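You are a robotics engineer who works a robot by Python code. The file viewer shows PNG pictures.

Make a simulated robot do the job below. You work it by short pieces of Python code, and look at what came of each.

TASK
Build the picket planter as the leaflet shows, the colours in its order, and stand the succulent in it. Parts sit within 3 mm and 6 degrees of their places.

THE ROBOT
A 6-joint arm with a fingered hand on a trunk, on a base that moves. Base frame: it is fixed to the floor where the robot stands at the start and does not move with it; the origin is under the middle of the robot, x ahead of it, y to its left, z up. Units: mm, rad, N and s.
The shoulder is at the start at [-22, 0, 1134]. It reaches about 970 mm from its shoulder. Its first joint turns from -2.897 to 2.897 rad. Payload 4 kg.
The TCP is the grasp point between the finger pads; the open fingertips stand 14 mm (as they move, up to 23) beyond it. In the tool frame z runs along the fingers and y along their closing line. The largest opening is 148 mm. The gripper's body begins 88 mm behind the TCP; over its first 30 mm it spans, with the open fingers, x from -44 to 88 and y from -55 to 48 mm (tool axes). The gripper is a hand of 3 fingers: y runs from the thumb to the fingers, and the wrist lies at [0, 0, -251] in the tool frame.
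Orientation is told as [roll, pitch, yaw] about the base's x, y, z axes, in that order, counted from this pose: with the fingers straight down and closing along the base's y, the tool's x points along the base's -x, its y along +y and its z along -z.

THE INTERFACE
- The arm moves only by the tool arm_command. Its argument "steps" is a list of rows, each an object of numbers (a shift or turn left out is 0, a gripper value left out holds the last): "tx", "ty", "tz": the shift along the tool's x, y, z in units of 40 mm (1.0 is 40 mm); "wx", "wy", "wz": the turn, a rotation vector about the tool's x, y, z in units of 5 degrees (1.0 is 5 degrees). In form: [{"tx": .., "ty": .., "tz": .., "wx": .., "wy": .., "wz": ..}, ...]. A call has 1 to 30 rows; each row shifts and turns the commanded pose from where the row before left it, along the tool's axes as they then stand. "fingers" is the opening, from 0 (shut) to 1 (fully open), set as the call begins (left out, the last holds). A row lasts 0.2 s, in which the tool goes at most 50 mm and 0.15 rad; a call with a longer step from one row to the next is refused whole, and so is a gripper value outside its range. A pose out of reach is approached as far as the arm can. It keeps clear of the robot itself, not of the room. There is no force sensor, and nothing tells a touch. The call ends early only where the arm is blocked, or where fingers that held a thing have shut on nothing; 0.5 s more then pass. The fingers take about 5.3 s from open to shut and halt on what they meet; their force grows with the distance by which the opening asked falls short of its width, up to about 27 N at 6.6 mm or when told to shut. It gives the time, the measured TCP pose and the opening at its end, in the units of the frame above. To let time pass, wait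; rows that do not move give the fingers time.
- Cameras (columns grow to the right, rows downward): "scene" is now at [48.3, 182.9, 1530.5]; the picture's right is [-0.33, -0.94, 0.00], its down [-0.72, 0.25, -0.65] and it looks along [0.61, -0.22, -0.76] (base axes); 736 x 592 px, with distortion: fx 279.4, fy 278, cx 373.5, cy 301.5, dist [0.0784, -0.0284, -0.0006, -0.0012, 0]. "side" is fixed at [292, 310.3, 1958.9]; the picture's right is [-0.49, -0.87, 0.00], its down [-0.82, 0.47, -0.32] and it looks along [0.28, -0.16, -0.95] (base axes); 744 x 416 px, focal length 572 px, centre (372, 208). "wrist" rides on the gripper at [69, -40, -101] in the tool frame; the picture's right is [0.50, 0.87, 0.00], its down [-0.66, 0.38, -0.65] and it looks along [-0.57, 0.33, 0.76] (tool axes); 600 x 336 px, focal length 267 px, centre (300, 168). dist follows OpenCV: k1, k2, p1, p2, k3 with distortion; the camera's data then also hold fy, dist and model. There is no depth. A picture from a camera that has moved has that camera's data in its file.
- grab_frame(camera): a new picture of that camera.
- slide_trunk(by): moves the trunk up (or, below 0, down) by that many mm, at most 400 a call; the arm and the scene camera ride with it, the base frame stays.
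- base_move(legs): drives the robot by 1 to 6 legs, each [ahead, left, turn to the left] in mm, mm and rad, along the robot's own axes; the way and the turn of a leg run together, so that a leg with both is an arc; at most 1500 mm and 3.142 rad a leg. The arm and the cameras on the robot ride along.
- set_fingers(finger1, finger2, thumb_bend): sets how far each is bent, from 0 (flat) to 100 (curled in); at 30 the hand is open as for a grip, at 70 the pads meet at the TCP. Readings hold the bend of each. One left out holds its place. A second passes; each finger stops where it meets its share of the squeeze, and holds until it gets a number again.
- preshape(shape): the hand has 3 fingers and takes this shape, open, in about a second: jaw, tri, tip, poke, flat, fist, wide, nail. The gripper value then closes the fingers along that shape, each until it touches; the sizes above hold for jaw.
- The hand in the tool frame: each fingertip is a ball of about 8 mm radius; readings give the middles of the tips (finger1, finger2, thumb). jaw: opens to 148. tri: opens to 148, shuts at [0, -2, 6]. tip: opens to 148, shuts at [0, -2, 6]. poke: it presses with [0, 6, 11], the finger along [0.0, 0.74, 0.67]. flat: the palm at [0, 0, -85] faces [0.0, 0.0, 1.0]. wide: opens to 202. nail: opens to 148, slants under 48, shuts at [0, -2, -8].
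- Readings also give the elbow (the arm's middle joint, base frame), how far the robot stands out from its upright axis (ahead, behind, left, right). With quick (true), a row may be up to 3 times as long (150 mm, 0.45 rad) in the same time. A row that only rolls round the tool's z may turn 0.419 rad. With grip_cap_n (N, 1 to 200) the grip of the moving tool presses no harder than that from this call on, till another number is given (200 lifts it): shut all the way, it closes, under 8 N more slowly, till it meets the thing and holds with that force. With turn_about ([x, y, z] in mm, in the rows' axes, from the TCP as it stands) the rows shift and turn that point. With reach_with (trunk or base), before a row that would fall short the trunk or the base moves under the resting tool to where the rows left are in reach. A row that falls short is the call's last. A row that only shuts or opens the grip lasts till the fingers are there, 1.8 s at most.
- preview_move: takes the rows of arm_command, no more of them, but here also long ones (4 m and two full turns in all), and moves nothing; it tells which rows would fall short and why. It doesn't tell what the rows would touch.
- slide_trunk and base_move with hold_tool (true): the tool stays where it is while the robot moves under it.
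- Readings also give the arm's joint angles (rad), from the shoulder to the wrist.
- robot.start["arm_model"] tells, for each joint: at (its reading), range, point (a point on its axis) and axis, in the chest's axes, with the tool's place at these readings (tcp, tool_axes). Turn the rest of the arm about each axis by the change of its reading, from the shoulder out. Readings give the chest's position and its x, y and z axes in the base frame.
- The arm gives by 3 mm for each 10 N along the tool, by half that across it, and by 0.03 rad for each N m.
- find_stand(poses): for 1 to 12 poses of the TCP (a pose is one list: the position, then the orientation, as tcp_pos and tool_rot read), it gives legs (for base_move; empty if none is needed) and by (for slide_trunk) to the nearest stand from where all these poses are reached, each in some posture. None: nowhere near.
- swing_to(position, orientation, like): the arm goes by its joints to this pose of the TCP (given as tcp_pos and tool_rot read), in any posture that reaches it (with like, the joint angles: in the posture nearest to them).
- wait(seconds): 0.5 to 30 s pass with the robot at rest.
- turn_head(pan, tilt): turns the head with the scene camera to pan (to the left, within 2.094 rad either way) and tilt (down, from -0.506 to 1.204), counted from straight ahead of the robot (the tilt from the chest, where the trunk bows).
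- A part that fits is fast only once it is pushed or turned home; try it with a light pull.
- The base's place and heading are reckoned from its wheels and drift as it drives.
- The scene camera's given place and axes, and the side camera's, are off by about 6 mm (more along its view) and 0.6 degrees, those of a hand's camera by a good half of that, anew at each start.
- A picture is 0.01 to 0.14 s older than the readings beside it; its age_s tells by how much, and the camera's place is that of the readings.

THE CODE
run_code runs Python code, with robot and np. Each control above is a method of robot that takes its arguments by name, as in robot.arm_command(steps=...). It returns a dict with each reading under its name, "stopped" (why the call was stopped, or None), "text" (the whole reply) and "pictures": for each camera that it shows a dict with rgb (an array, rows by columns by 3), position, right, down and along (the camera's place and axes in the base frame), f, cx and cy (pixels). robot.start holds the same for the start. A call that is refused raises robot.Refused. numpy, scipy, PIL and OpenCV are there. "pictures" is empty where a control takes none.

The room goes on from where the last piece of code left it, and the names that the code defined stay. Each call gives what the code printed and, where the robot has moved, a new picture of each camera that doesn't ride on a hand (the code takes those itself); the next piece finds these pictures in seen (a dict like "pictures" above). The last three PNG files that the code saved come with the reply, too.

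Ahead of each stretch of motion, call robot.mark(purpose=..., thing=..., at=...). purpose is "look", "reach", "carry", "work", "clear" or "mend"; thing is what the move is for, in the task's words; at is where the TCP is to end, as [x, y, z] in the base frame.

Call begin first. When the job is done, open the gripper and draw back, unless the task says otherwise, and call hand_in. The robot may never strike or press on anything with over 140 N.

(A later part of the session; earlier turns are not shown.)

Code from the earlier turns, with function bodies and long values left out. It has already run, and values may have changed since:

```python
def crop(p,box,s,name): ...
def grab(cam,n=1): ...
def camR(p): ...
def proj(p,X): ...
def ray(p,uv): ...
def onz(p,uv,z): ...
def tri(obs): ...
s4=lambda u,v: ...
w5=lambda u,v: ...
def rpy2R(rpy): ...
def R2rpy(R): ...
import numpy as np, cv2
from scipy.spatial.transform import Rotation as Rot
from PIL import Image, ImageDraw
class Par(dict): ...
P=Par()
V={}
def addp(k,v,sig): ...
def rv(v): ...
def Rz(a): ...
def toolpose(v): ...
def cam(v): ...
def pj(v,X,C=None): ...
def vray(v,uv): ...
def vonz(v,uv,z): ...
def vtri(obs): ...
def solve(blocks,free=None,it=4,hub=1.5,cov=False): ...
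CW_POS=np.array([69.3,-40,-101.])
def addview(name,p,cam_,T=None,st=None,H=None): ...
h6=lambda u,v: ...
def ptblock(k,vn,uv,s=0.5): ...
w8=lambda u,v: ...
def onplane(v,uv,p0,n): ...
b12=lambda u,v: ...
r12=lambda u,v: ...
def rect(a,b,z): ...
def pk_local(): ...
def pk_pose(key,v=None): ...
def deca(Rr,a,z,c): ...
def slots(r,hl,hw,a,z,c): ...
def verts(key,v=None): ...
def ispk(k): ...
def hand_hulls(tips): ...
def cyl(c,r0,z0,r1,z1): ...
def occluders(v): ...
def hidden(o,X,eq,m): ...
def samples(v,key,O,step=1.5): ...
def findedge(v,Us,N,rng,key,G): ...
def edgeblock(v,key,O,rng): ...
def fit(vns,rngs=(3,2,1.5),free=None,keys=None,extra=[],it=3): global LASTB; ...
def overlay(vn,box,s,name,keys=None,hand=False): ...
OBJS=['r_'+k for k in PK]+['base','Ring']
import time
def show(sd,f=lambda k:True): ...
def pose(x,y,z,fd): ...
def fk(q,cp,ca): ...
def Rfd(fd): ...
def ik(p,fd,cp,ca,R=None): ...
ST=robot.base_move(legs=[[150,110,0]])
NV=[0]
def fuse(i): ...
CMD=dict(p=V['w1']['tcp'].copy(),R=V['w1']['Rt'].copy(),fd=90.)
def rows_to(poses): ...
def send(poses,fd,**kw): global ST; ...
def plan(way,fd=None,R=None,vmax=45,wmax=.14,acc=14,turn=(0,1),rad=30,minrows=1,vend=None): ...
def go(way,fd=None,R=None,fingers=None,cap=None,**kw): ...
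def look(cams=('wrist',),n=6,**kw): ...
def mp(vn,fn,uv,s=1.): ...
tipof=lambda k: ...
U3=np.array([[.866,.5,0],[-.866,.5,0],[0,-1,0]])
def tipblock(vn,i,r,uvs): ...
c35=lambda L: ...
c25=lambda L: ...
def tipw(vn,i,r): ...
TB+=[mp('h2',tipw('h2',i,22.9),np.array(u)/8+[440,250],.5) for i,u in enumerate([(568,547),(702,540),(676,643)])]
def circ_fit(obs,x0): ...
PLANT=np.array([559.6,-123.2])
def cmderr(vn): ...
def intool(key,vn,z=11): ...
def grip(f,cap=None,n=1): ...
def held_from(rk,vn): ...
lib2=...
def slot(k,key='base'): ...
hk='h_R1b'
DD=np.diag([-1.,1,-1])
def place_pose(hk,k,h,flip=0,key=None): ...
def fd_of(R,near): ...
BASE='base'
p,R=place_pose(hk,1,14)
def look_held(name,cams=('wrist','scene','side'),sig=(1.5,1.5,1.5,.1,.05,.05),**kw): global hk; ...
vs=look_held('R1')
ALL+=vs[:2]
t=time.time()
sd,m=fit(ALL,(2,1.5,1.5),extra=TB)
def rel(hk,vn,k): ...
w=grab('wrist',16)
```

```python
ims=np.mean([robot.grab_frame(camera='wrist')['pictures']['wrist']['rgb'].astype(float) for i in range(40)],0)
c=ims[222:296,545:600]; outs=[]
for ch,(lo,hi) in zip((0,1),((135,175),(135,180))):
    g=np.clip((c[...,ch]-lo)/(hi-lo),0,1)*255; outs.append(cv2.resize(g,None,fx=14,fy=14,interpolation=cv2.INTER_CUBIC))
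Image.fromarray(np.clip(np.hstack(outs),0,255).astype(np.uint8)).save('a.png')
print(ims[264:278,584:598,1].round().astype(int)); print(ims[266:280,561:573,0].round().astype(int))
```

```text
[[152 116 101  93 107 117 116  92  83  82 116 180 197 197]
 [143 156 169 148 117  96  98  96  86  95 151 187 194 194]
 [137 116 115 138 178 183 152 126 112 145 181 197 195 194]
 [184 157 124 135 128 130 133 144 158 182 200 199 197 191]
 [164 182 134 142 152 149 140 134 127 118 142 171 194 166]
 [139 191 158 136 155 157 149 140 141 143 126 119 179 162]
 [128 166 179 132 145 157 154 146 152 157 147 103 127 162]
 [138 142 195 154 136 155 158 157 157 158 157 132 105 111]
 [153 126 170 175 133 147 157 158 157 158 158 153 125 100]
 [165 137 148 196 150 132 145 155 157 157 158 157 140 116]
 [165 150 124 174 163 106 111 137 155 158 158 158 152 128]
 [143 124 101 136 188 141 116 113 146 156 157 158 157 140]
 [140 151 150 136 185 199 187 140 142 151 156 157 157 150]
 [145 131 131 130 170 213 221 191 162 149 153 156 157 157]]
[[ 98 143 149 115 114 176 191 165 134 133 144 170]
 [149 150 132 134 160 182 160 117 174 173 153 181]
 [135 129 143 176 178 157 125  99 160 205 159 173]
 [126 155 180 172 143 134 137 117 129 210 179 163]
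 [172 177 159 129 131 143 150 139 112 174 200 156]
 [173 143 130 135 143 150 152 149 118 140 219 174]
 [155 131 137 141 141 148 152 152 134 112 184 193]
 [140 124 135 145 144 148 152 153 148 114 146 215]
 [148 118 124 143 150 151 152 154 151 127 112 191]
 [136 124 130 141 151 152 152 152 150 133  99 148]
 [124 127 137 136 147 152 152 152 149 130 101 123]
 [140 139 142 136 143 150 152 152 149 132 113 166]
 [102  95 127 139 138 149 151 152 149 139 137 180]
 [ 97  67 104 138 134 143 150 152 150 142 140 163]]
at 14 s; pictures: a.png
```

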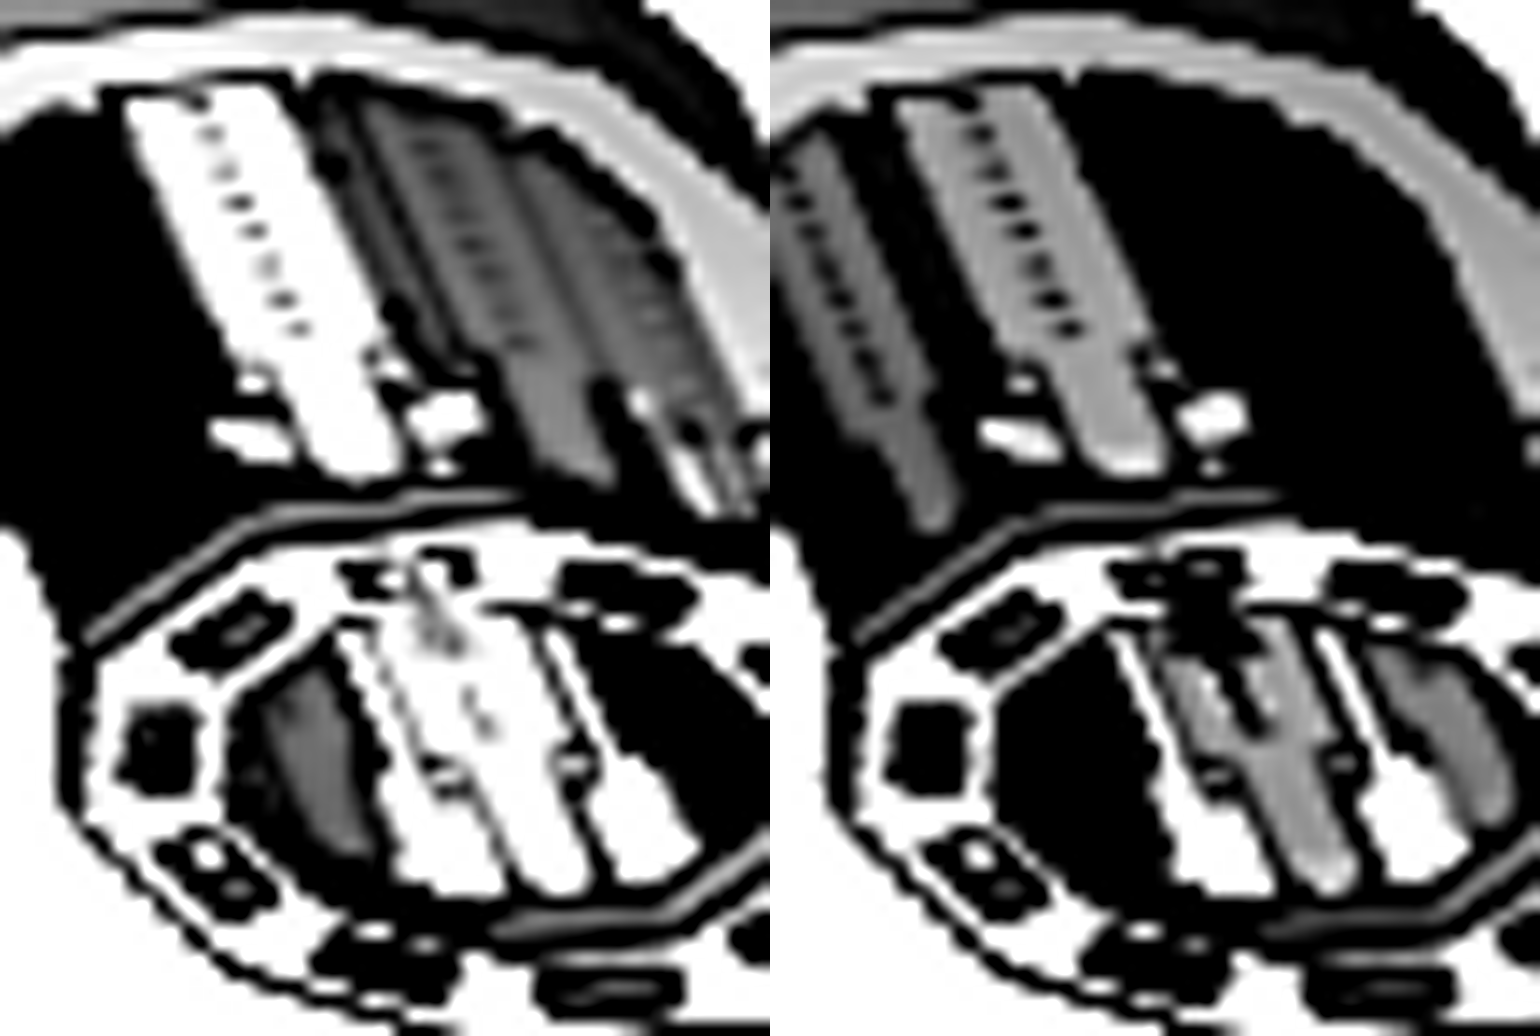

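```python
def insert_poses(hk,vn,k,hs,flip=0):
    e,er=cmderr(vn); out=[]
    for h in hs:
        p,R=place_pose(hk,k,h,flip); out.append((p-e*.8,rv(-er*.5)@R))
    return out,fd_of(out[-1][1],CMD['fd'])
vs=look_held('R1',('wrist','scene'))
FQ=lambda k:k[:2] in('T_','h_','H_')
sd,m=fit(vs,(3,2,1.5),free=FQ); print(m,rel(hk,vs[0],1))
ps,fd=insert_poses(hk,vs[0],1,[7,4,2,0,-2,-5,-9,-13,-16,-18]); send(ps,fd)
lib2=lib2.replace("        if key[0]=='h' and v.get('inrack')","        if key[0]=='h' and v.get('inrack')"); 
vs=look_held('R1',('wrist','scene'))
sd,m=fit(vs,(4,2,1.5),free=FQ); print(m,rel(hk,vs[0],1),P[hk].round(3).tolist())
overlay(vs[0],(150,0,450,220),4.5,'a.png');overlay(vs[1],(320,270,420,360),10,'b.png')
```

```text
0.0939855415125688 (array([ 0.41,  1.14, 10.6 ]), array([ 1.27,  0.6 , -1.32]))
t 16.9 rows 10 cmd [700.26 190.71 932.13] err [ 0.04 -0.81  0.37] [-1.4 -3.3  0.7] gap 8.5 stop None
0.09710357192122829 (array([  0.91,   0.5 , -16.92]), array([-0.01, -0.65, -0.13])) [-1.251, -4.107, 14.423, -0.124, 0.055, 0.024]
at 17 s; pictures: scene, side, a.png, b.png
```

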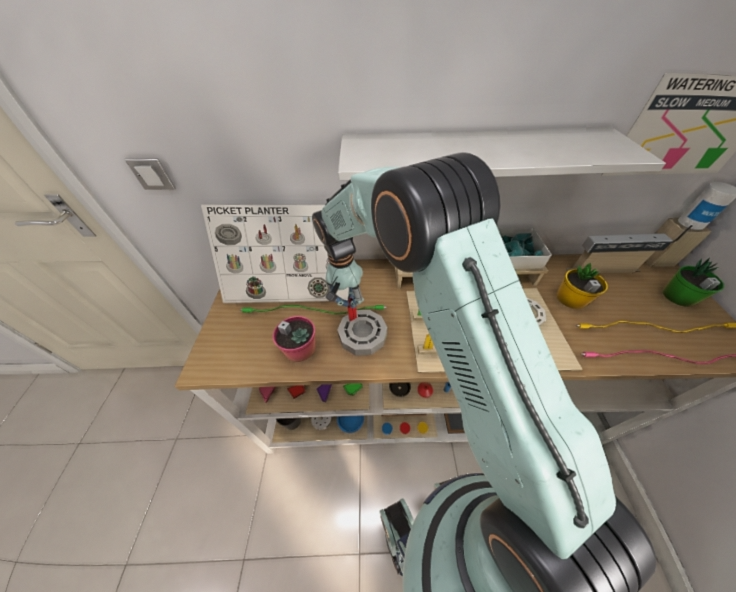

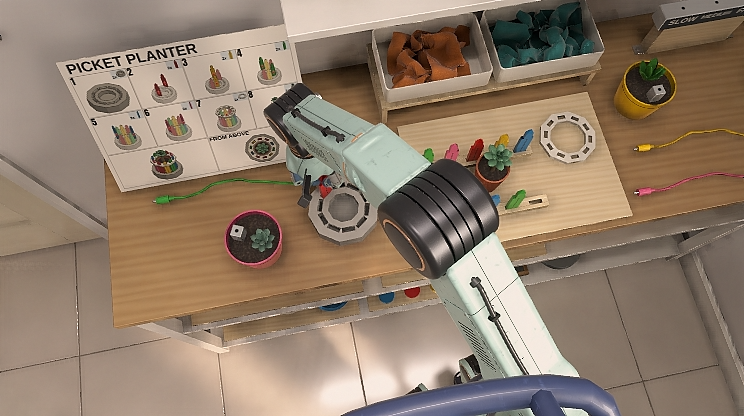

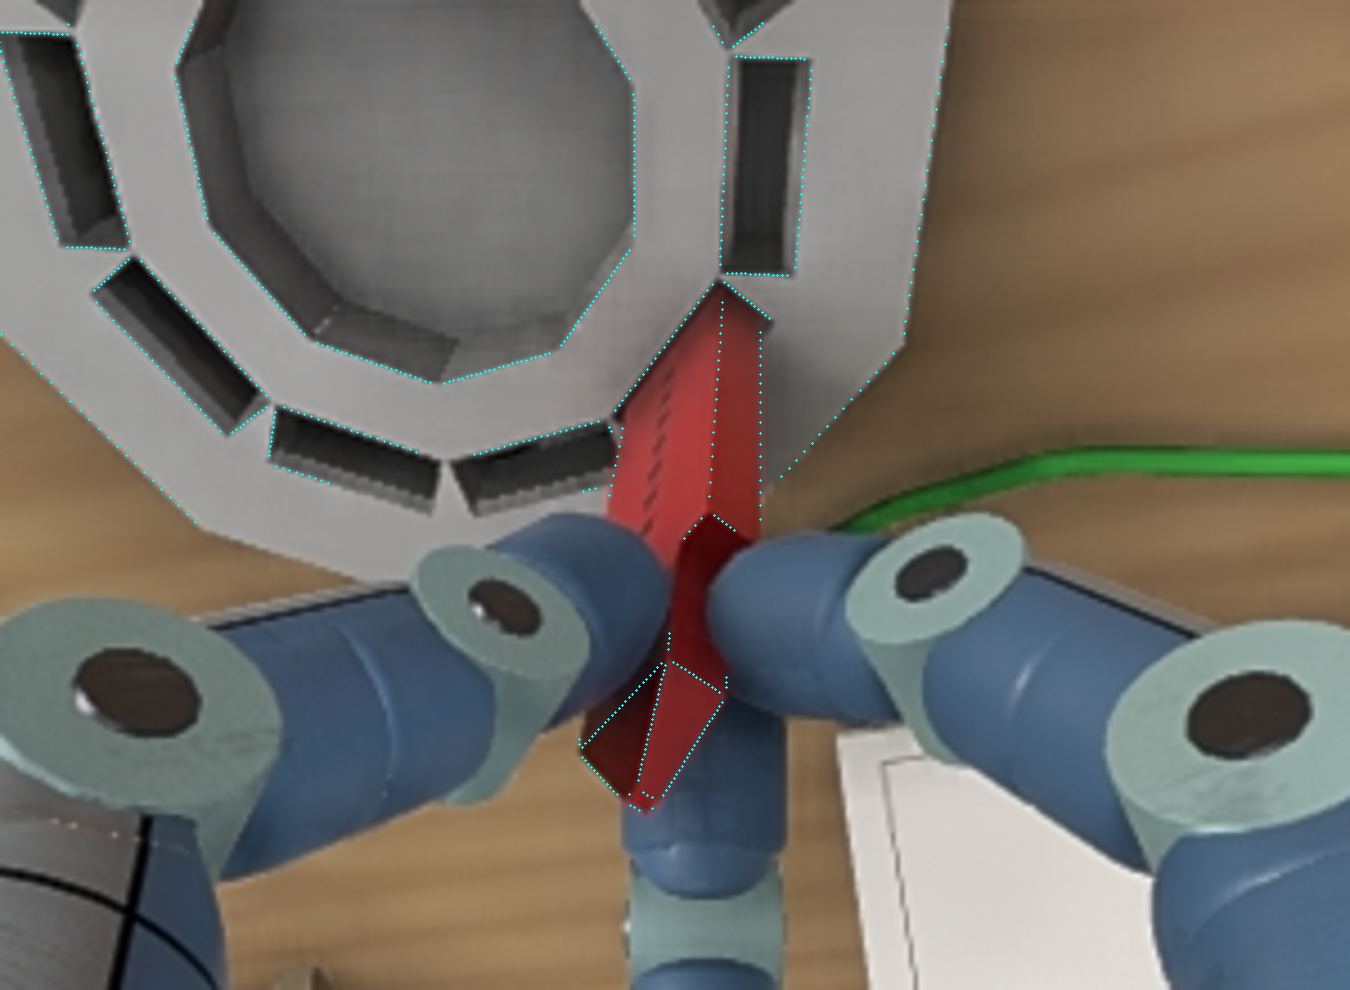

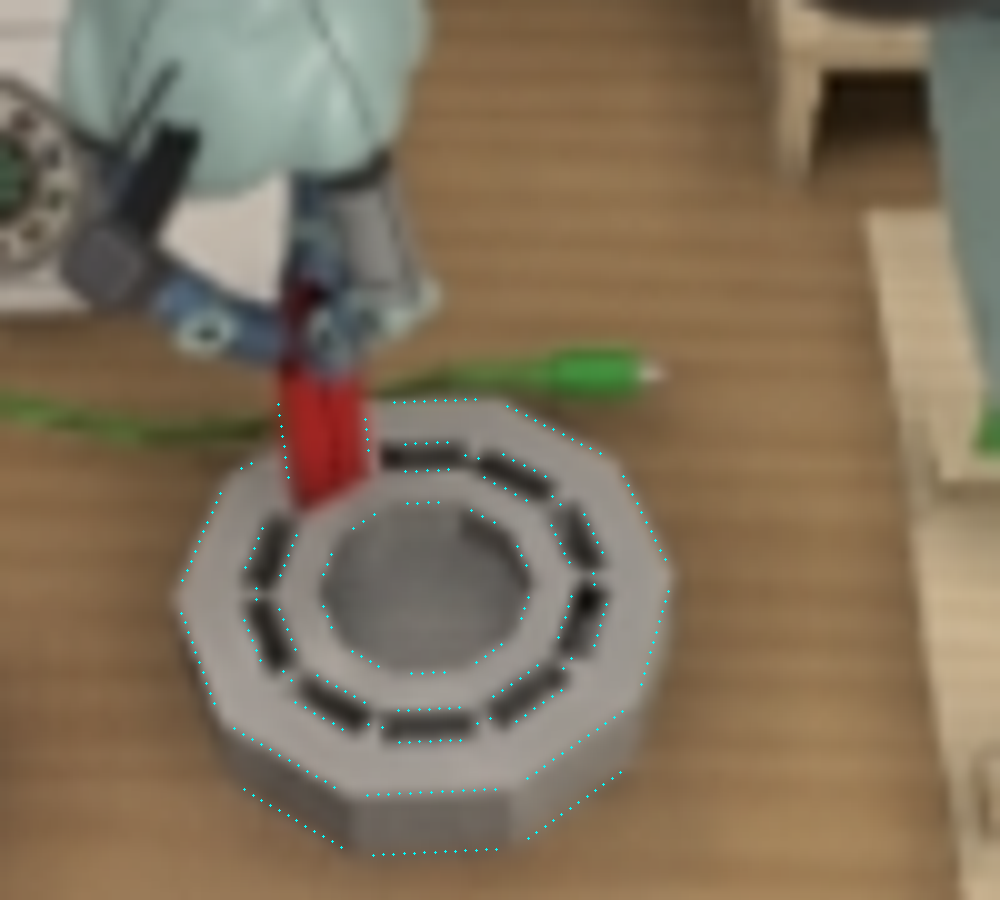

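```python
ALL+=[vs[0]]
robot.mark(purpose='work',thing='red picket',at=list(CMD['p']-[0,0,12]))
def dz(ds,**kw): send([(CMD['p']+[0,0,d],CMD['R']) for d in ds],CMD['fd'],**kw)
dz([-4,-7,-10,-12])
vs=look_held('R1',('wrist','scene'),sig=(1.5,1.5,4,.1,.05,.05)); print(ST['fingertips'])
sd,m=fit(vs,(6,4,2,1.5),free=FQ); print(m,rel(hk,vs[0],1),P[hk].round(3).tolist(),cmderr(vs[0]))
overlay(vs[0],(150,0,450,220),4.5,'a.png')
```

```text
t 18.2 rows 4 cmd [700.26 190.71 920.13] err [-0.76  1.69  7.97] [-1.9 -6.9  2.7] gap 10.5 stop None
[[6.4, 3.9, 3.2], [-6.7, 2.7, 3.9], [0.0, -12.4, 5.7]]
0.10772156156320103 (array([  0.57,   0.25, -18.41]), array([ 0.19, -0.25, -0.08])) [-2.322, -4.802, 11.504, -0.123, 0.055, 0.032] (array([-0.09,  0.88,  7.97]), array([-0.  , -0.01,  0.  ]))
at 18 s; pictures: scene, side, a.png
```

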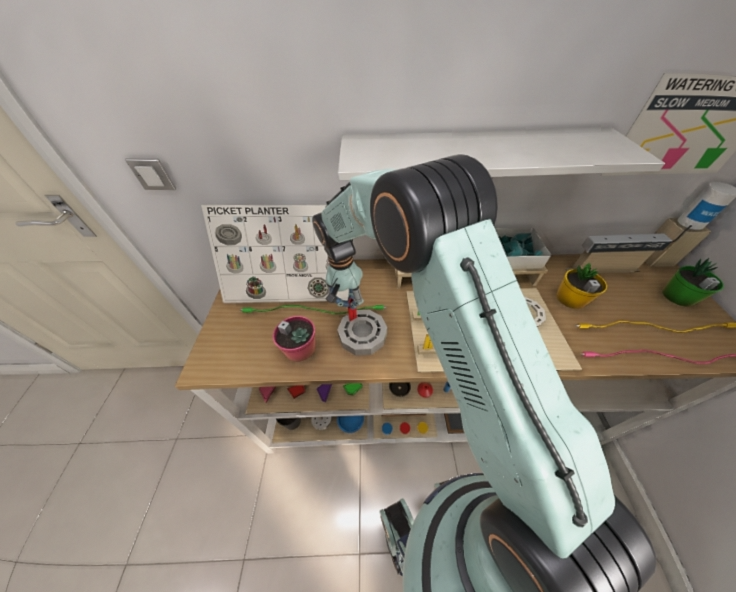

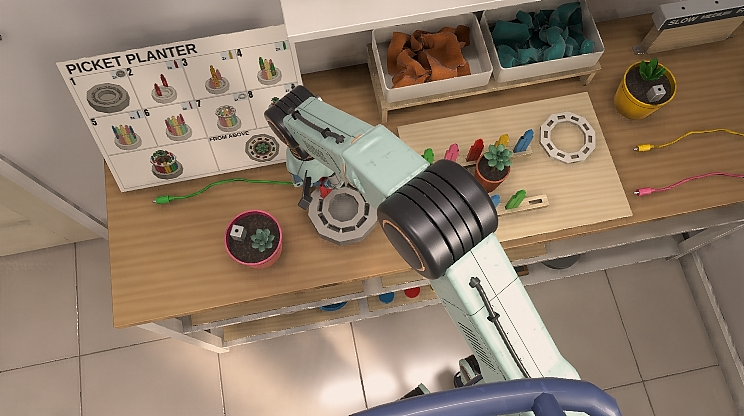

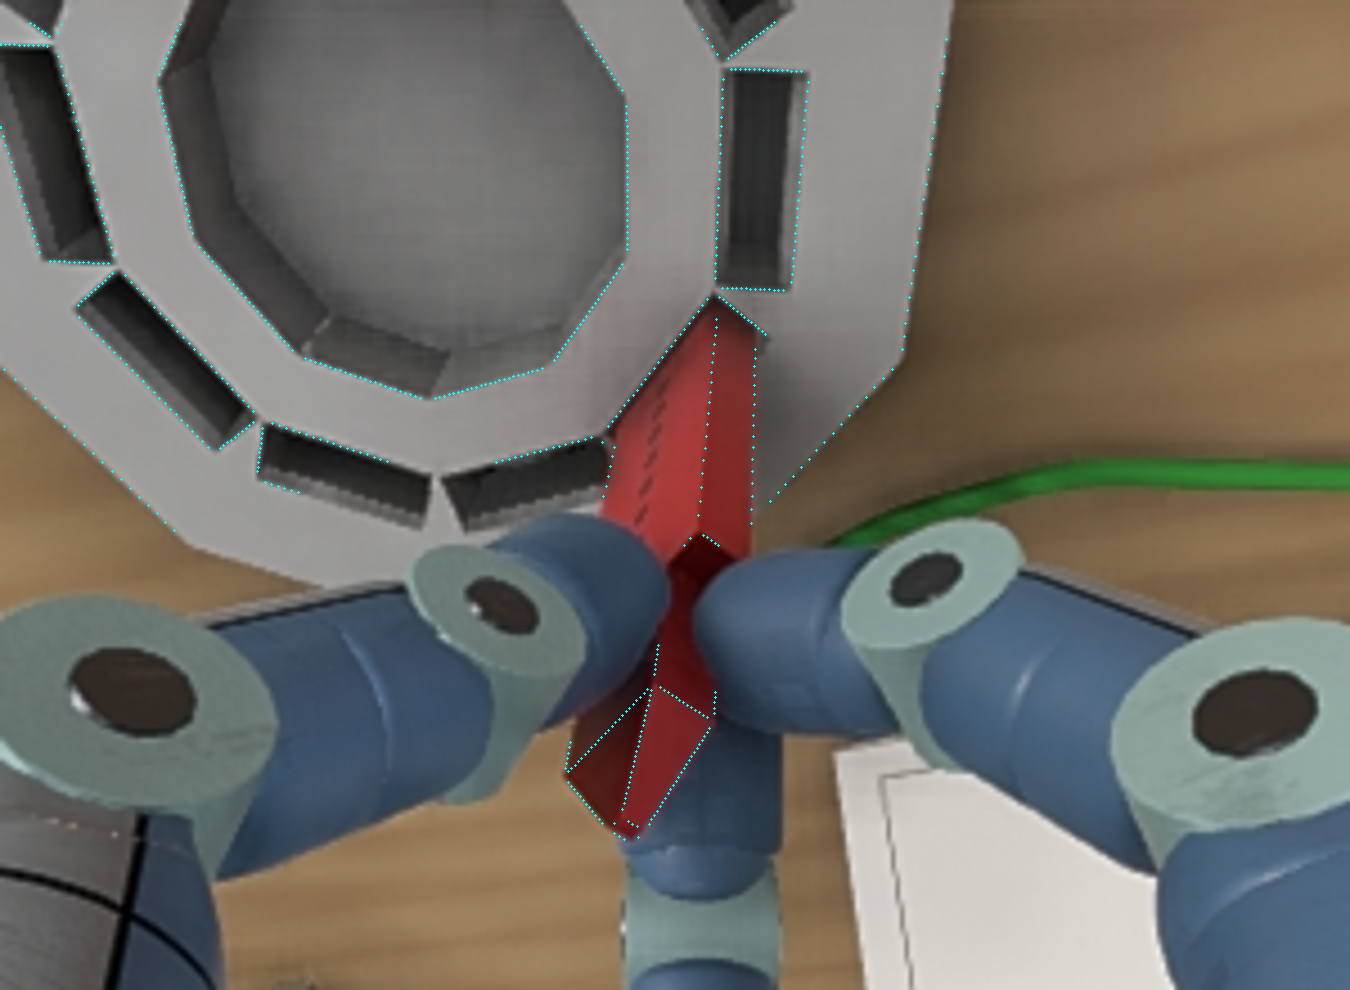

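```python
p,Q=pk_pose('h_R1b',V['w5'])
for uv in [(545,312),(540,345),(537,380),(534,415),(531,452),(527,493),(520,540)]:
    X=onplane(V['w5'],np.array(uv)/7+[220,40],p-Q[:,1]*3.5,Q[:,1]); print(Q.T@(X-p))
p,Q=pk_pose('r_G1')
for uv in [(762,15),(824,103)]:
    X=onplane(V['w3'],np.array(uv)/4+[150,0],p-Q[:,1]*3.5,Q[:,1]); print(Q.T@(X-p))
p,Q=pk_pose('r_B2')
for uv in [(350,617),(233,783)]:
    X=onplane(V['w0'],w8(*uv),p-Q[:,1]*3.5,Q[:,1]); print(Q.T@(X-p))
# recess depth
v=V[vs[0]]; c45=lambda u,w:np.array([150+u/4.5,w/4.5])
for z in (845,840,835,830,825): print(z,[np.hypot(*(vonz(v,c45(*u),z)[:2]-P['base'][:2])).round(1) for u in [(329,316),(450,352),(236,200),(207,62)]])
```

```text
[  0.21  -3.5  -59.26]
[  0.45  -3.5  -52.03]
[  0.27  -3.5  -44.08]
[  0.1   -3.5  -36.69]
[ -0.09  -3.5  -29.37]
[ -0.18  -3.5  -22.02]
[  0.1   -3.5  -14.78]
[ -0.31  -3.5  -58.23]
[-0.41 -3.5  -6.54]
[  0.06  -3.5  -57.88]
[-0.1  -3.5  -6.23]
845 [np.float64(28.4), np.float64(28.2), np.float64(27.9), np.float64(29.1)]
840 [np.float64(31.0), np.float64(30.2), np.float64(30.3), np.float64(30.7)]
835 [np.float64(33.5), np.float64(32.2), np.float64(32.7), np.float64(32.4)]
830 [np.float64(36.1), np.float64(34.3), np.float64(35.1), np.float64(34.1)]
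825 [np.float64(38.7), np.float64(36.4), np.float64(37.5), np.float64(35.9)]
at 18 s; pictures: none, as the robot has not moved
```

```python
dz([5,9,11,12.5])
vs=look_held('R1',('wrist','scene'),sig=(1.5,1.5,4,.1,.05,.05)); print(ST['fingertips'])
sd,m=fit(vs,(6,4,2,1.5),free=FQ); print(m,rel(hk,vs[0],1),P[hk].round(3).tolist(),cmderr(vs[0]))
overlay(vs[0],(150,0,450,220),4.5,'a.png')
```

```text
t 19.3 rows 4 cmd [700.26 190.71 932.63] err [-1.06  0.89 -0.93] [-0.5 -2.8 -1.3] gap 7.5 stop None
[[5.8, 4.6, 3.9], [-6.4, 3.8, 5.3], [0.0, -12.4, 5.7]]
0.1126629623907994 (array([  0.59,   0.32, -15.57]), array([ 0.03,  0.17, -0.49])) [-2.556, -4.141, 12.337, -0.13, 0.055, 0.038] (array([-0.23,  0.35, -0.84]), array([-0., -0.,  0.]))
at 19 s; pictures: scene, side, a.png
```

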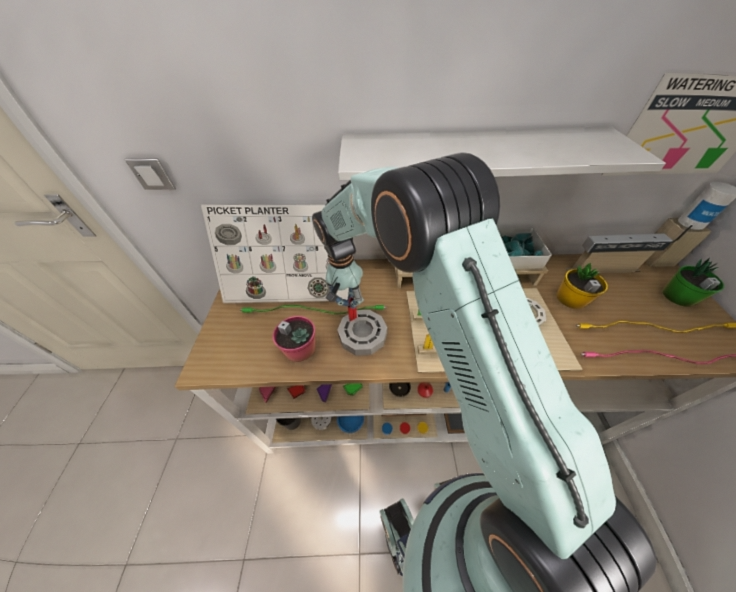

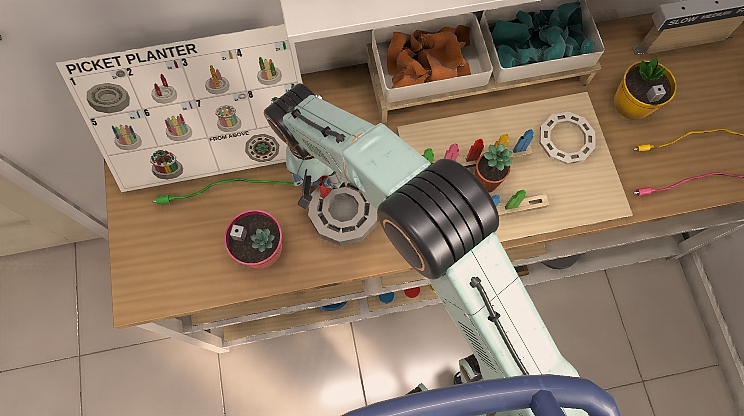

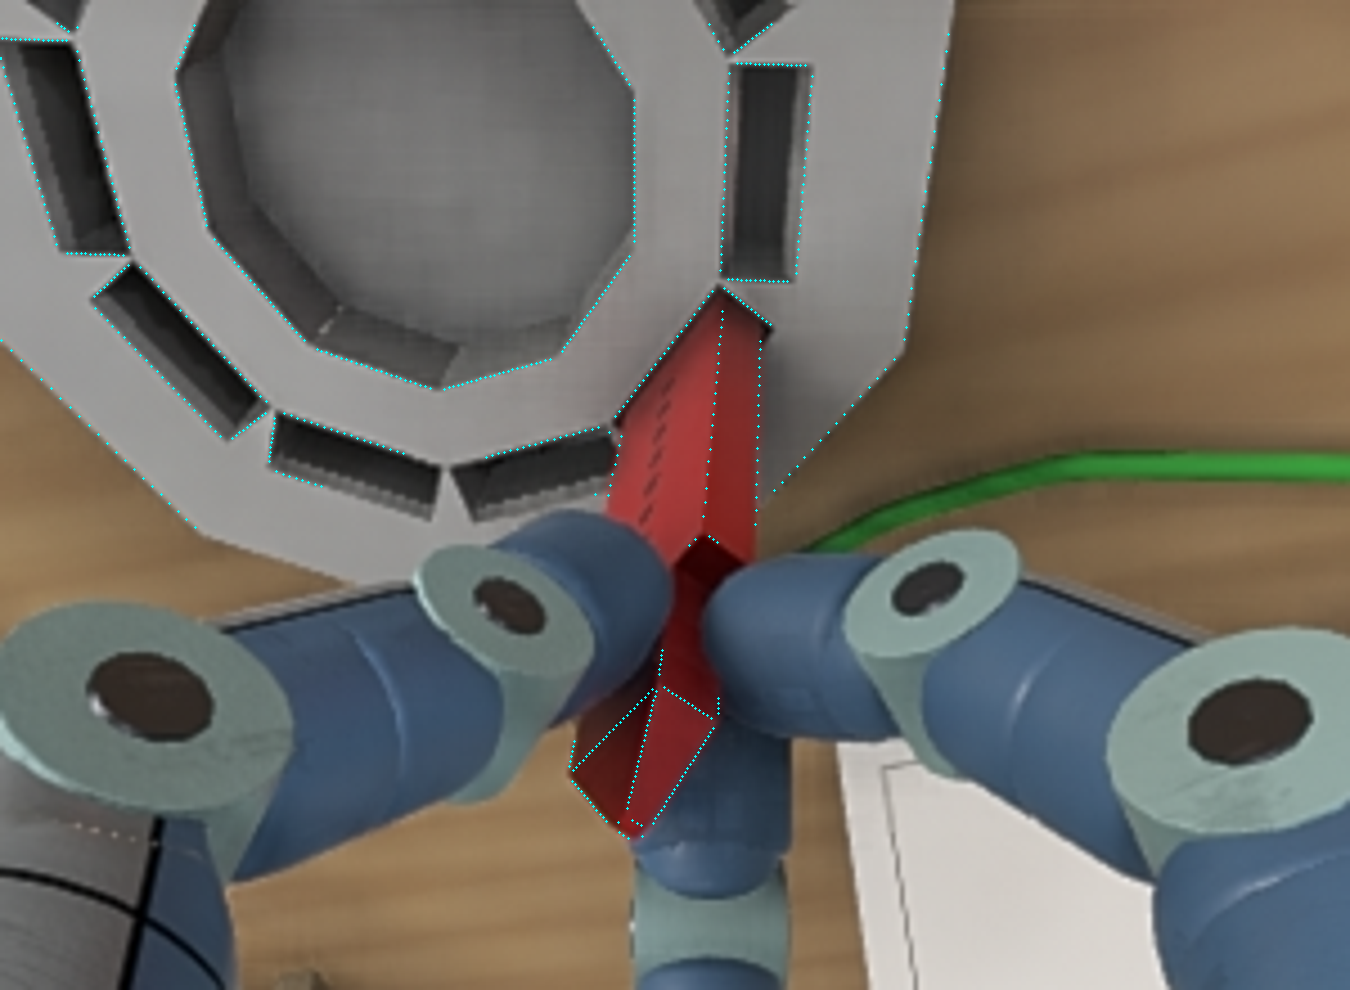

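```python
dz([-2.5,-5])
robot.mark(purpose='clear',thing='red picket',at=list(CMD['p']+[0,0,60]))
grip(.18)
def placed(name,k):
    c,th=slot(k,BASE); key='p_'+name; addp(key,[*c[:2],0,np.radians(th-90),0,0],[3,3,1.5,.06,.05,.05]); OBJS.append(key); SLOT[key]=k; return key
SLOT={}; addp('zs_base',[917.],1e-8)
pk=placed('R1',1)
vs=look(('wrist','scene'))
FQ=lambda k:k[:2] in('T_','h_','H_','p_')
sd,m=fit(vs,(6,4,2,1.5),free=FQ); print(m,rel(pk,vs[0],1),P[pk].round(3).tolist(),cmderr(vs[0]))
overlay(vs[0],(150,0,450,220),4.5,'a.png')
```

```text
t 20.2 rows 2 cmd [700.26 190.71 927.63] err [-0.96  1.79  0.47] [-0.5 -2.8 -1.3] gap 8.2 stop None
t 21.4 rows 1 cmd [700.26 190.71 927.63] err [-0.36  0.99 -0.83] [-2.3 -3.7 -1.3] gap 28.3 stop None
[63.0, 63.0, 62.0] [[19.2, 9.8, 5.9], [-17.9, 11.1, 5.1], [-0.1, -21.9, 4.7]]
0.10279742581362912 (array([  0.37,   0.12, -18.81]), array([ 0.09, -0.14, -0.49])) [696.475, 186.84, -0.442, -1.24, 0.002, -0.002] (array([-0.33,  0.2 , -0.46]), array([-0., -0.,  0.]))
at 21 s; pictures: scene, side, a.png
```

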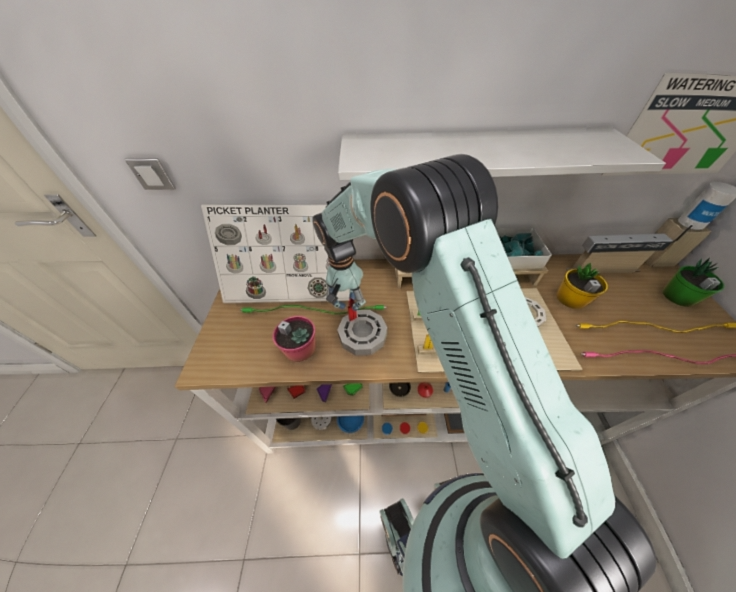

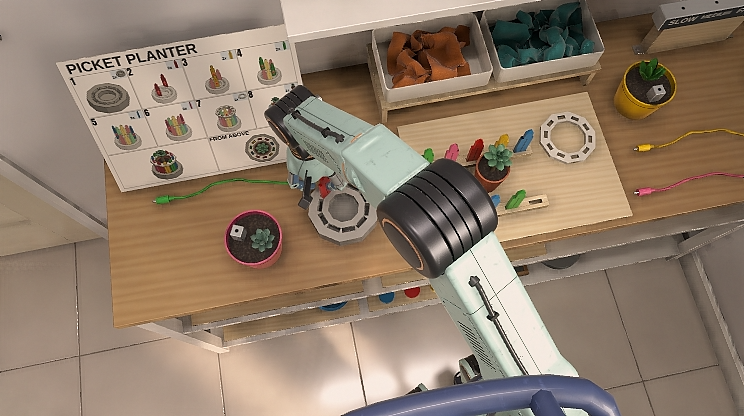

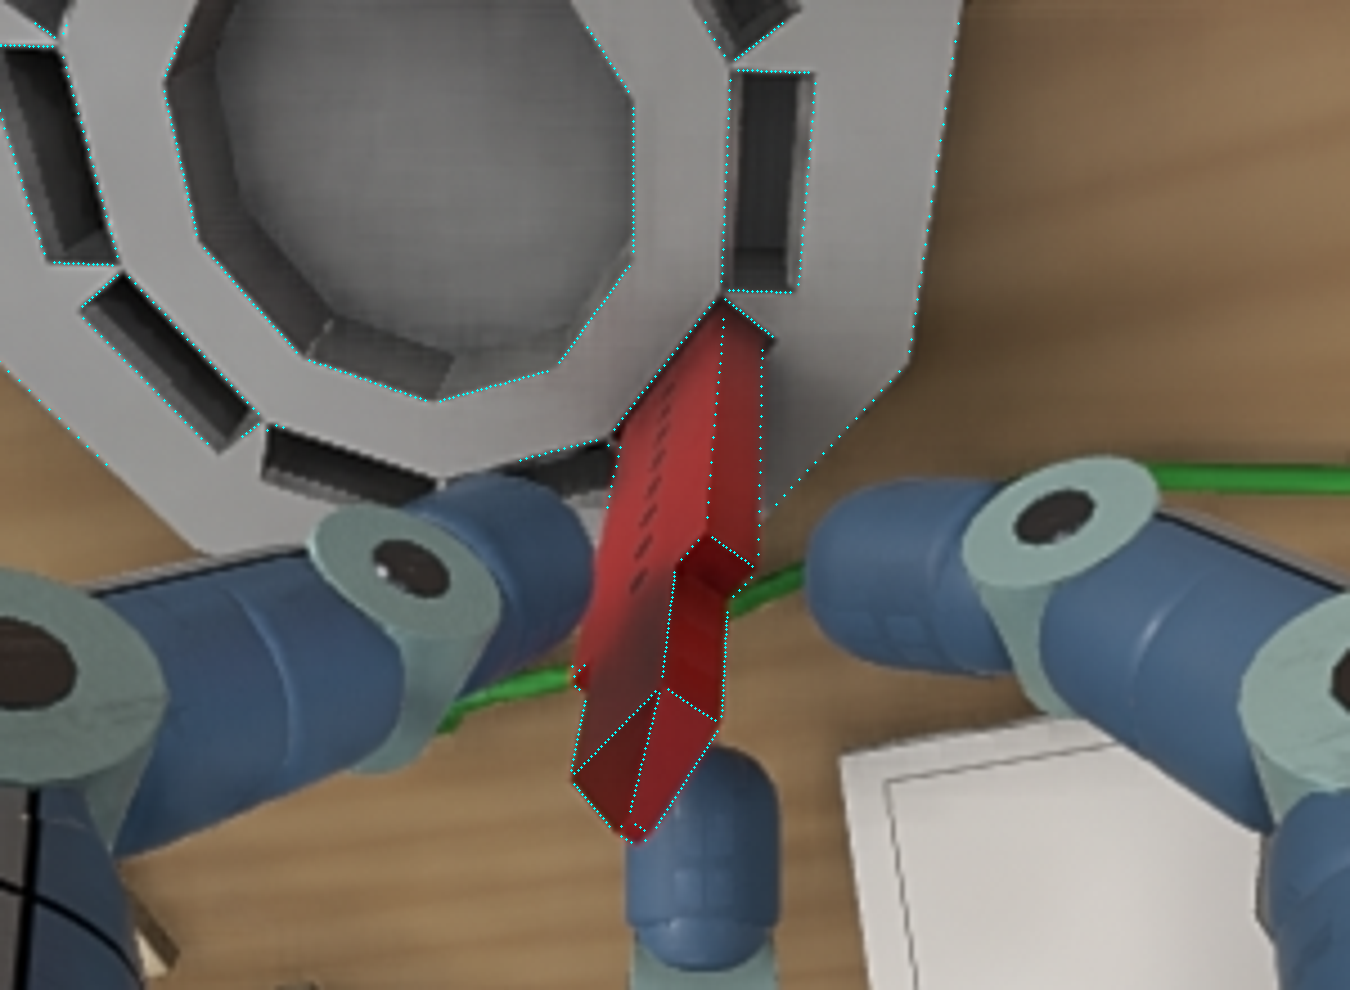

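```python
cpos=CW_POS+P['c_wrist'][:3]
def toolray(vn,uv):
    v=V[vn]; t,R=toolpose(v); o,d=vray(v,uv); return R.T@(o-t),R.T@d
def joint(vn,uv,i,hw):
    o,d=toolray(vn,uv); u=U3[i]; s=np.array([-u[1],u[0],0]); s*=np.sign(s@o); X=o+d*(hw-o@s)/(d@s); return np.array([X@u,X[2]])
for hw in (8,9):
  print(hw)
  print('open',[joint('w1',np.array(u)/2.5,i,hw) for u,i in [((241,160),2),((1305,162),0),((193,351),2),((1387,350),0)]])
  print('29',[joint('w2',np.array(u)/2.5,i,hw) for u,i in [((599,313),2),((972,281),0),((378,368),2),((1165,370),0)]])
  print('shut',[joint('w6',np.array(u)/2.5,i,hw) for u,i in [((654,337),2),((893,318),0),((450,385),2),((1068,397),0)]])
  print('rims',[joint('w2',np.array(u)/2.5,i,hw) for u,i in [((546,295),2),((648,335),2),((272,360),2),((468,385),2)]])
# finger2 width
for uv,r,z in [((723,475),23,6),((806,475),23,6),((726,555),36,-6),((803,555),36,-6),((718,720),52,-37),((810,720),52,-37)]:
    o,d=toolray('w2',np.array(uv)/2.5); X=o+d*(z-o[2])/d[2]; print(X@U3[1],X@[.5,.866,0])
for uv in [(776,298),(797,338),(845,362),(886,338),(890,293),(846,257),(806,260)]:
    X=vonz(V['s0'],s4(*uv),957); d=X[:2]-PLANT; print(X,np.hypot(*d).round(1),np.degrees(np.arctan2(d[1],d[0])).round())
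print([vonz(V['w2'],u,957) for u in c35([(1022,265),(1070,400),(1240,400),(1225,5)])])
```

```text
8
open [array([ 78.43, -15.62]), array([ 78.12, -15.7 ]), array([ 66.18, -46.73]), array([ 66.9 , -47.21])]
29 [array([ 33.31, -13.33]), array([38.8 , -8.95]), array([ 52.92, -40.23]), array([ 51.59, -39.77])]
shut [array([ 24.64, -13.01]), array([26.36, -9.11]), array([ 46.05, -38.67]), array([ 42.06, -38.35])]
rims [array([ 40.89, -14.79]), array([ 25.6, -13.2]), array([ 60.87, -44.4 ]), array([ 44.43, -37.61])]
9
open [array([ 77.73, -17.1 ]), array([ 77.37, -17.09]), array([ 65.7 , -47.64]), array([ 66.34, -48.06])]
29 [array([ 33.43, -14.85]), array([ 38.72, -10.46]), array([ 52.68, -41.26]), array([ 51.29, -40.74])]
shut [array([ 24.93, -14.54]), array([ 26.5 , -10.62]), array([ 45.94, -39.72]), array([ 41.92, -39.35])]
rims [array([ 40.87, -16.29]), array([ 25.86, -14.72]), array([ 60.49, -45.35]), array([ 44.35, -38.69])]
29.055925546148842 -8.784218225890347
29.08777437841384 9.31606645619115
41.45822187192363 -8.112115878802388
41.502414081379214 8.55731327723665
52.017071524113874 -9.124965266648934
52.1127241181823 8.483714015818347
[ 579.17 -102.54  957.  ] 28.5 47.0
[556.74 -99.85 957.  ] 23.5 97.0
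[ 535.12 -112.92  957.  ] 26.5 157.0
[ 535.81 -136.87  957.  ] 27.4 -150.0
[ 554.38 -151.72  957.  ] 29.0 -100.0
[ 580.66 -143.87  957.  ] 29.5 -44.0
[ 588.85 -126.15  957.  ] 29.4 -6.0
[array([ 536.27, -137.34,  957.  ]), array([ 555.56, -152.74,  957.  ]), array([ 578.87, -147.8 ,  957.  ]), array([ 538.77, -108.07,  957.  ])]
at 21 s; pictures: none, as the robot has not moved
```

```python
def finger_chain(tip,i):
    u=U3[i]; r=tip@u; z=tip[2]
    b=np.array([np.interp(r,[8,12.4,23,82],[21,24.6,33.3,78.4] if i==2 else [25.7,29.5,38.8,78.2]),np.interp(r,[8,23,50,82],[-13,-13.3,-6,-15.6] if i==2 else [-9,-9,-5,-15.7])])
    m=np.array([np.interp(r,[8,23,50,82],[42.5,52,61,66.5]),np.interp(r,[8,23,50,82],[-38.4,-40,-42,-47])])
    return u,[u*p[0]+[0,0,p[1]] for p in ((35,-92),m,b,(r,z))]
ALL+=[vs[0]]
def rackpose(name,fd,y0,z=925.5):
    p,Q=pk_pose('r_'+name); c=p+Q@[0,0,11]; R=Rfd(fd); return np.r_[(c-R@[0,y0,0])[:2],z],R
tg,R=rackpose('R2',69,.5); print(tg)
robot.mark(purpose='reach',thing='second red picket',at=list(tg))
go([[*CMD['p'][:2],1015],[*tg[:2],1015],[*tg[:2],968]],fd=69,R=R,turn=(.12,.85),rad=35)
def aim(name,rngs=(5,3,2,1.5)):
    vs=look(('wrist','scene')); sd,m=fit(vs,rngs[:2],free=lambda k:k[:2] in('T_','H_')); sd,m=fit(vs+['w0','w1','s0'],rngs[2:],free=lambda k:k in('T_'+vs[0][1:],'H_'+vs[0][1:],'r_'+name),keys=lambda k:k[:2]=='r_' or k in('Ring',BASE))
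    print('fit',round(m,3),P['r_'+name].round(3).tolist(),cmderr(vs[0])[0],'in tool',intool('r_'+name,vs[0])); return vs
vs=aim('R2')
overlay(vs[0],(0,0,600,336),2.5,'a.png',hand=True);overlay(vs[1],(420,250,540,350),9,'b.png')
```

```text
[ 614.34 -122.3   925.5 ]
t 24.5 rows 13 cmd [ 614.34 -122.3   968.  ] err [-1.24  1.9  -0.8 ] [ 0.7  1.9 -1.5] gap 27.5 stop None
fit 0.101 [614.775, -121.818, 0.001, -1.896, -0.003, -0.001] [-0.65 -0.17 -0.72] in tool [-0.92  0.81 48.16]
at 24 s; pictures: scene, side, a.png, b.png
```

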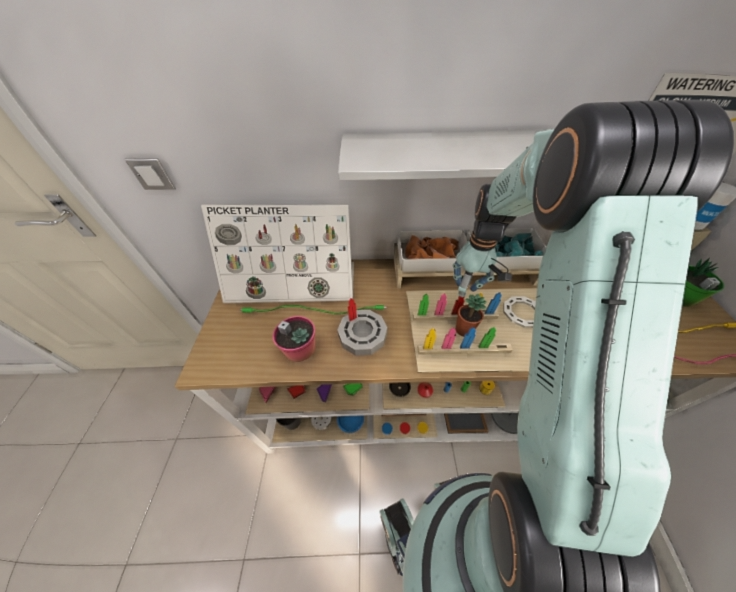

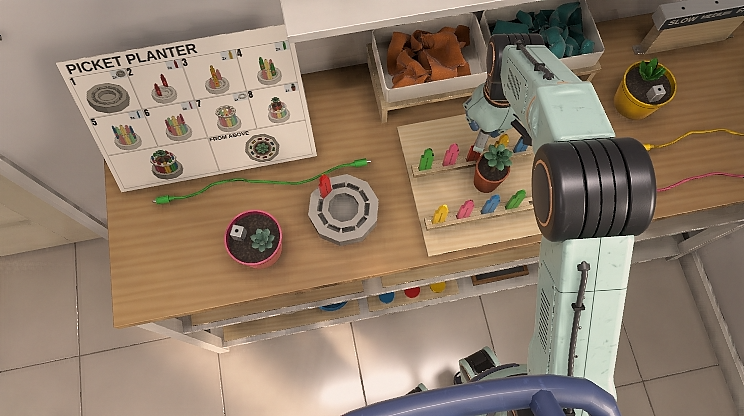

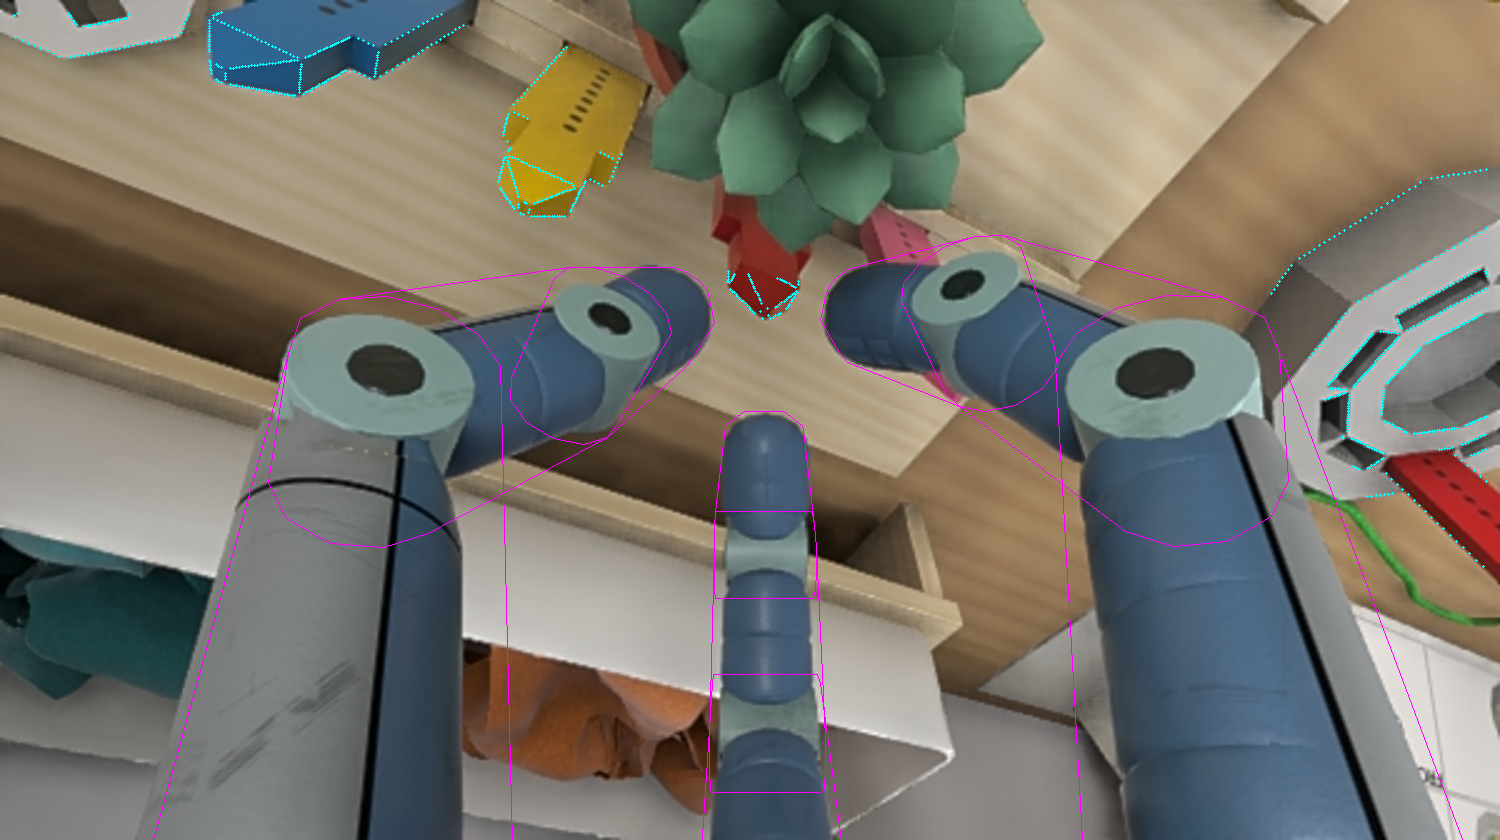

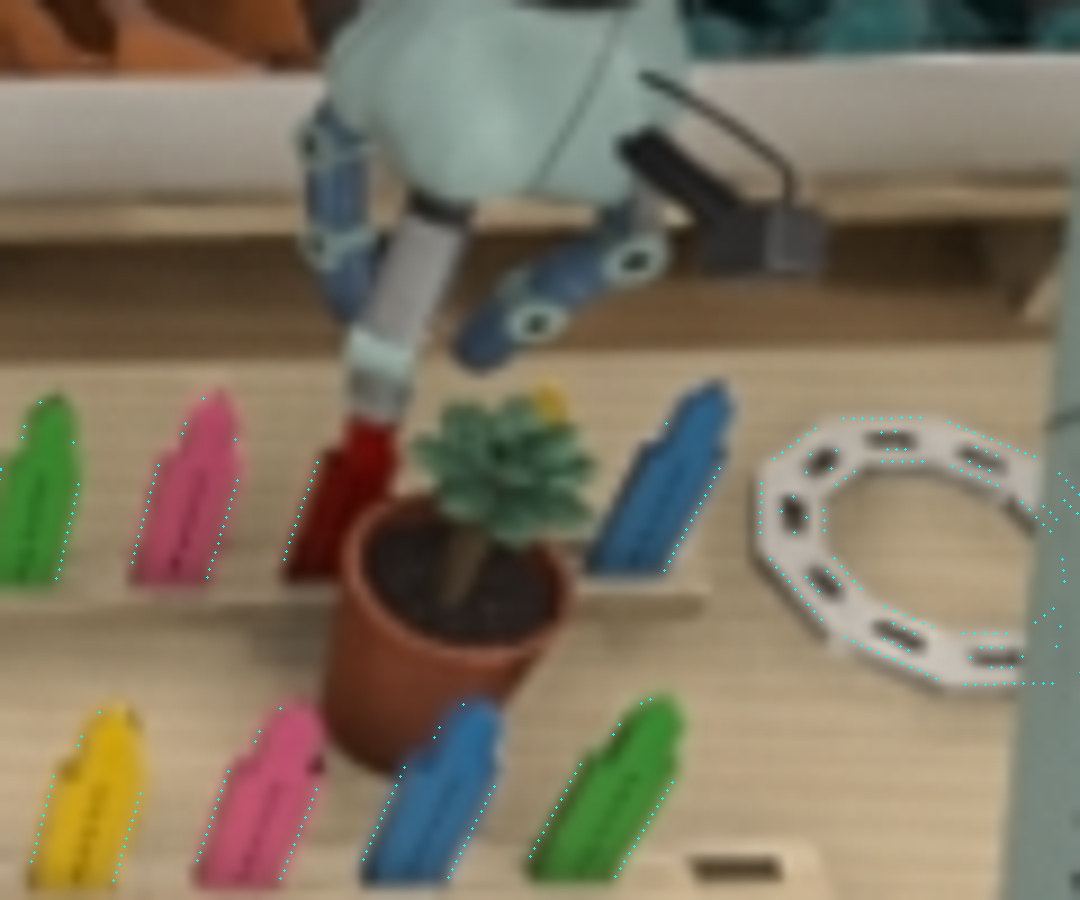

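```python
v=V[vs[0]]; t,Rm=toolpose(v); ALL+=[vs[0]]
for uv in [(655,165),(792,250),(948,207),(1042,40)]:
    X=vonz(v,np.array(uv)/2.5,957); L=Rm.T@(X-t); print(X,'thumb side',L[0].round(1),'finger side',(L@[.5,-.866,0]).round(1))
def descend(name,fd,y0,vn,R=None):
    tg,Rr=rackpose(name,fd,y0); e,_=cmderr(vn); tg=tg-e*[.8,.8,.5]
    go([[tg[0],tg[1],952],tg],vmax=22,acc=9,rad=8)
descend('R2',69,.5,vs[0])
def take(name,cap=12):
    global hk
    grip(0,cap); OBJS.remove('r_'+name)
    vs=look(inrack=True); hk='h_'+name+'_'+str(NV[0]); addp(hk,held_from('r_'+name,vs[0]),[3,3,3,.15,.1,.1]); V[vs[0]]['objs'].append(hk); print('exp',P[hk].round(3).tolist())
    sd,m=fit(vs,(6,4,2,1.5),free=lambda k:k[:2] in('T_','h_')); print(round(m,3),P[hk].round(3).tolist()); return vs
vs=take('R2')
overlay(vs[0],(150,0,450,220),4.5,'a.png')
```

```text
[ 580.52 -145.92  957.  ] thumb side 22.5 finger side 40.6
[ 591.49 -121.54  957.  ] thumb side 21.0 finger side 16.7
[579.95 -97.44 957.  ] thumb side 40.5 finger side 10.5
[554.4  -92.75 957.  ] thumb side 66.0 finger side 27.5
t 25.8 rows 5 cmd [ 615.16 -122.15  925.86] err [-2.26  1.35 -1.86] [ 0.7  1.9 -1.5] gap 27.5 stop None
t 27.4 rows 1 cmd [ 615.16 -122.15  925.86] err [-2.16  1.35 -1.66] [ 0.7  1.9 -1.5] gap 8.1 stop None
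[70.0, 69.0, 68.0] [[8.1, 4.0, 4.8], [-8.8, 4.9, 5.0], [-0.2, -8.8, 3.4]]
exp [-1.033, 0.108, 16.721, -1.528, -0.002, -0.002]
0.109 [-1.033, 0.108, 16.721, -1.528, -0.002, -0.002]
at 27 s; pictures: scene, side, a.png
```

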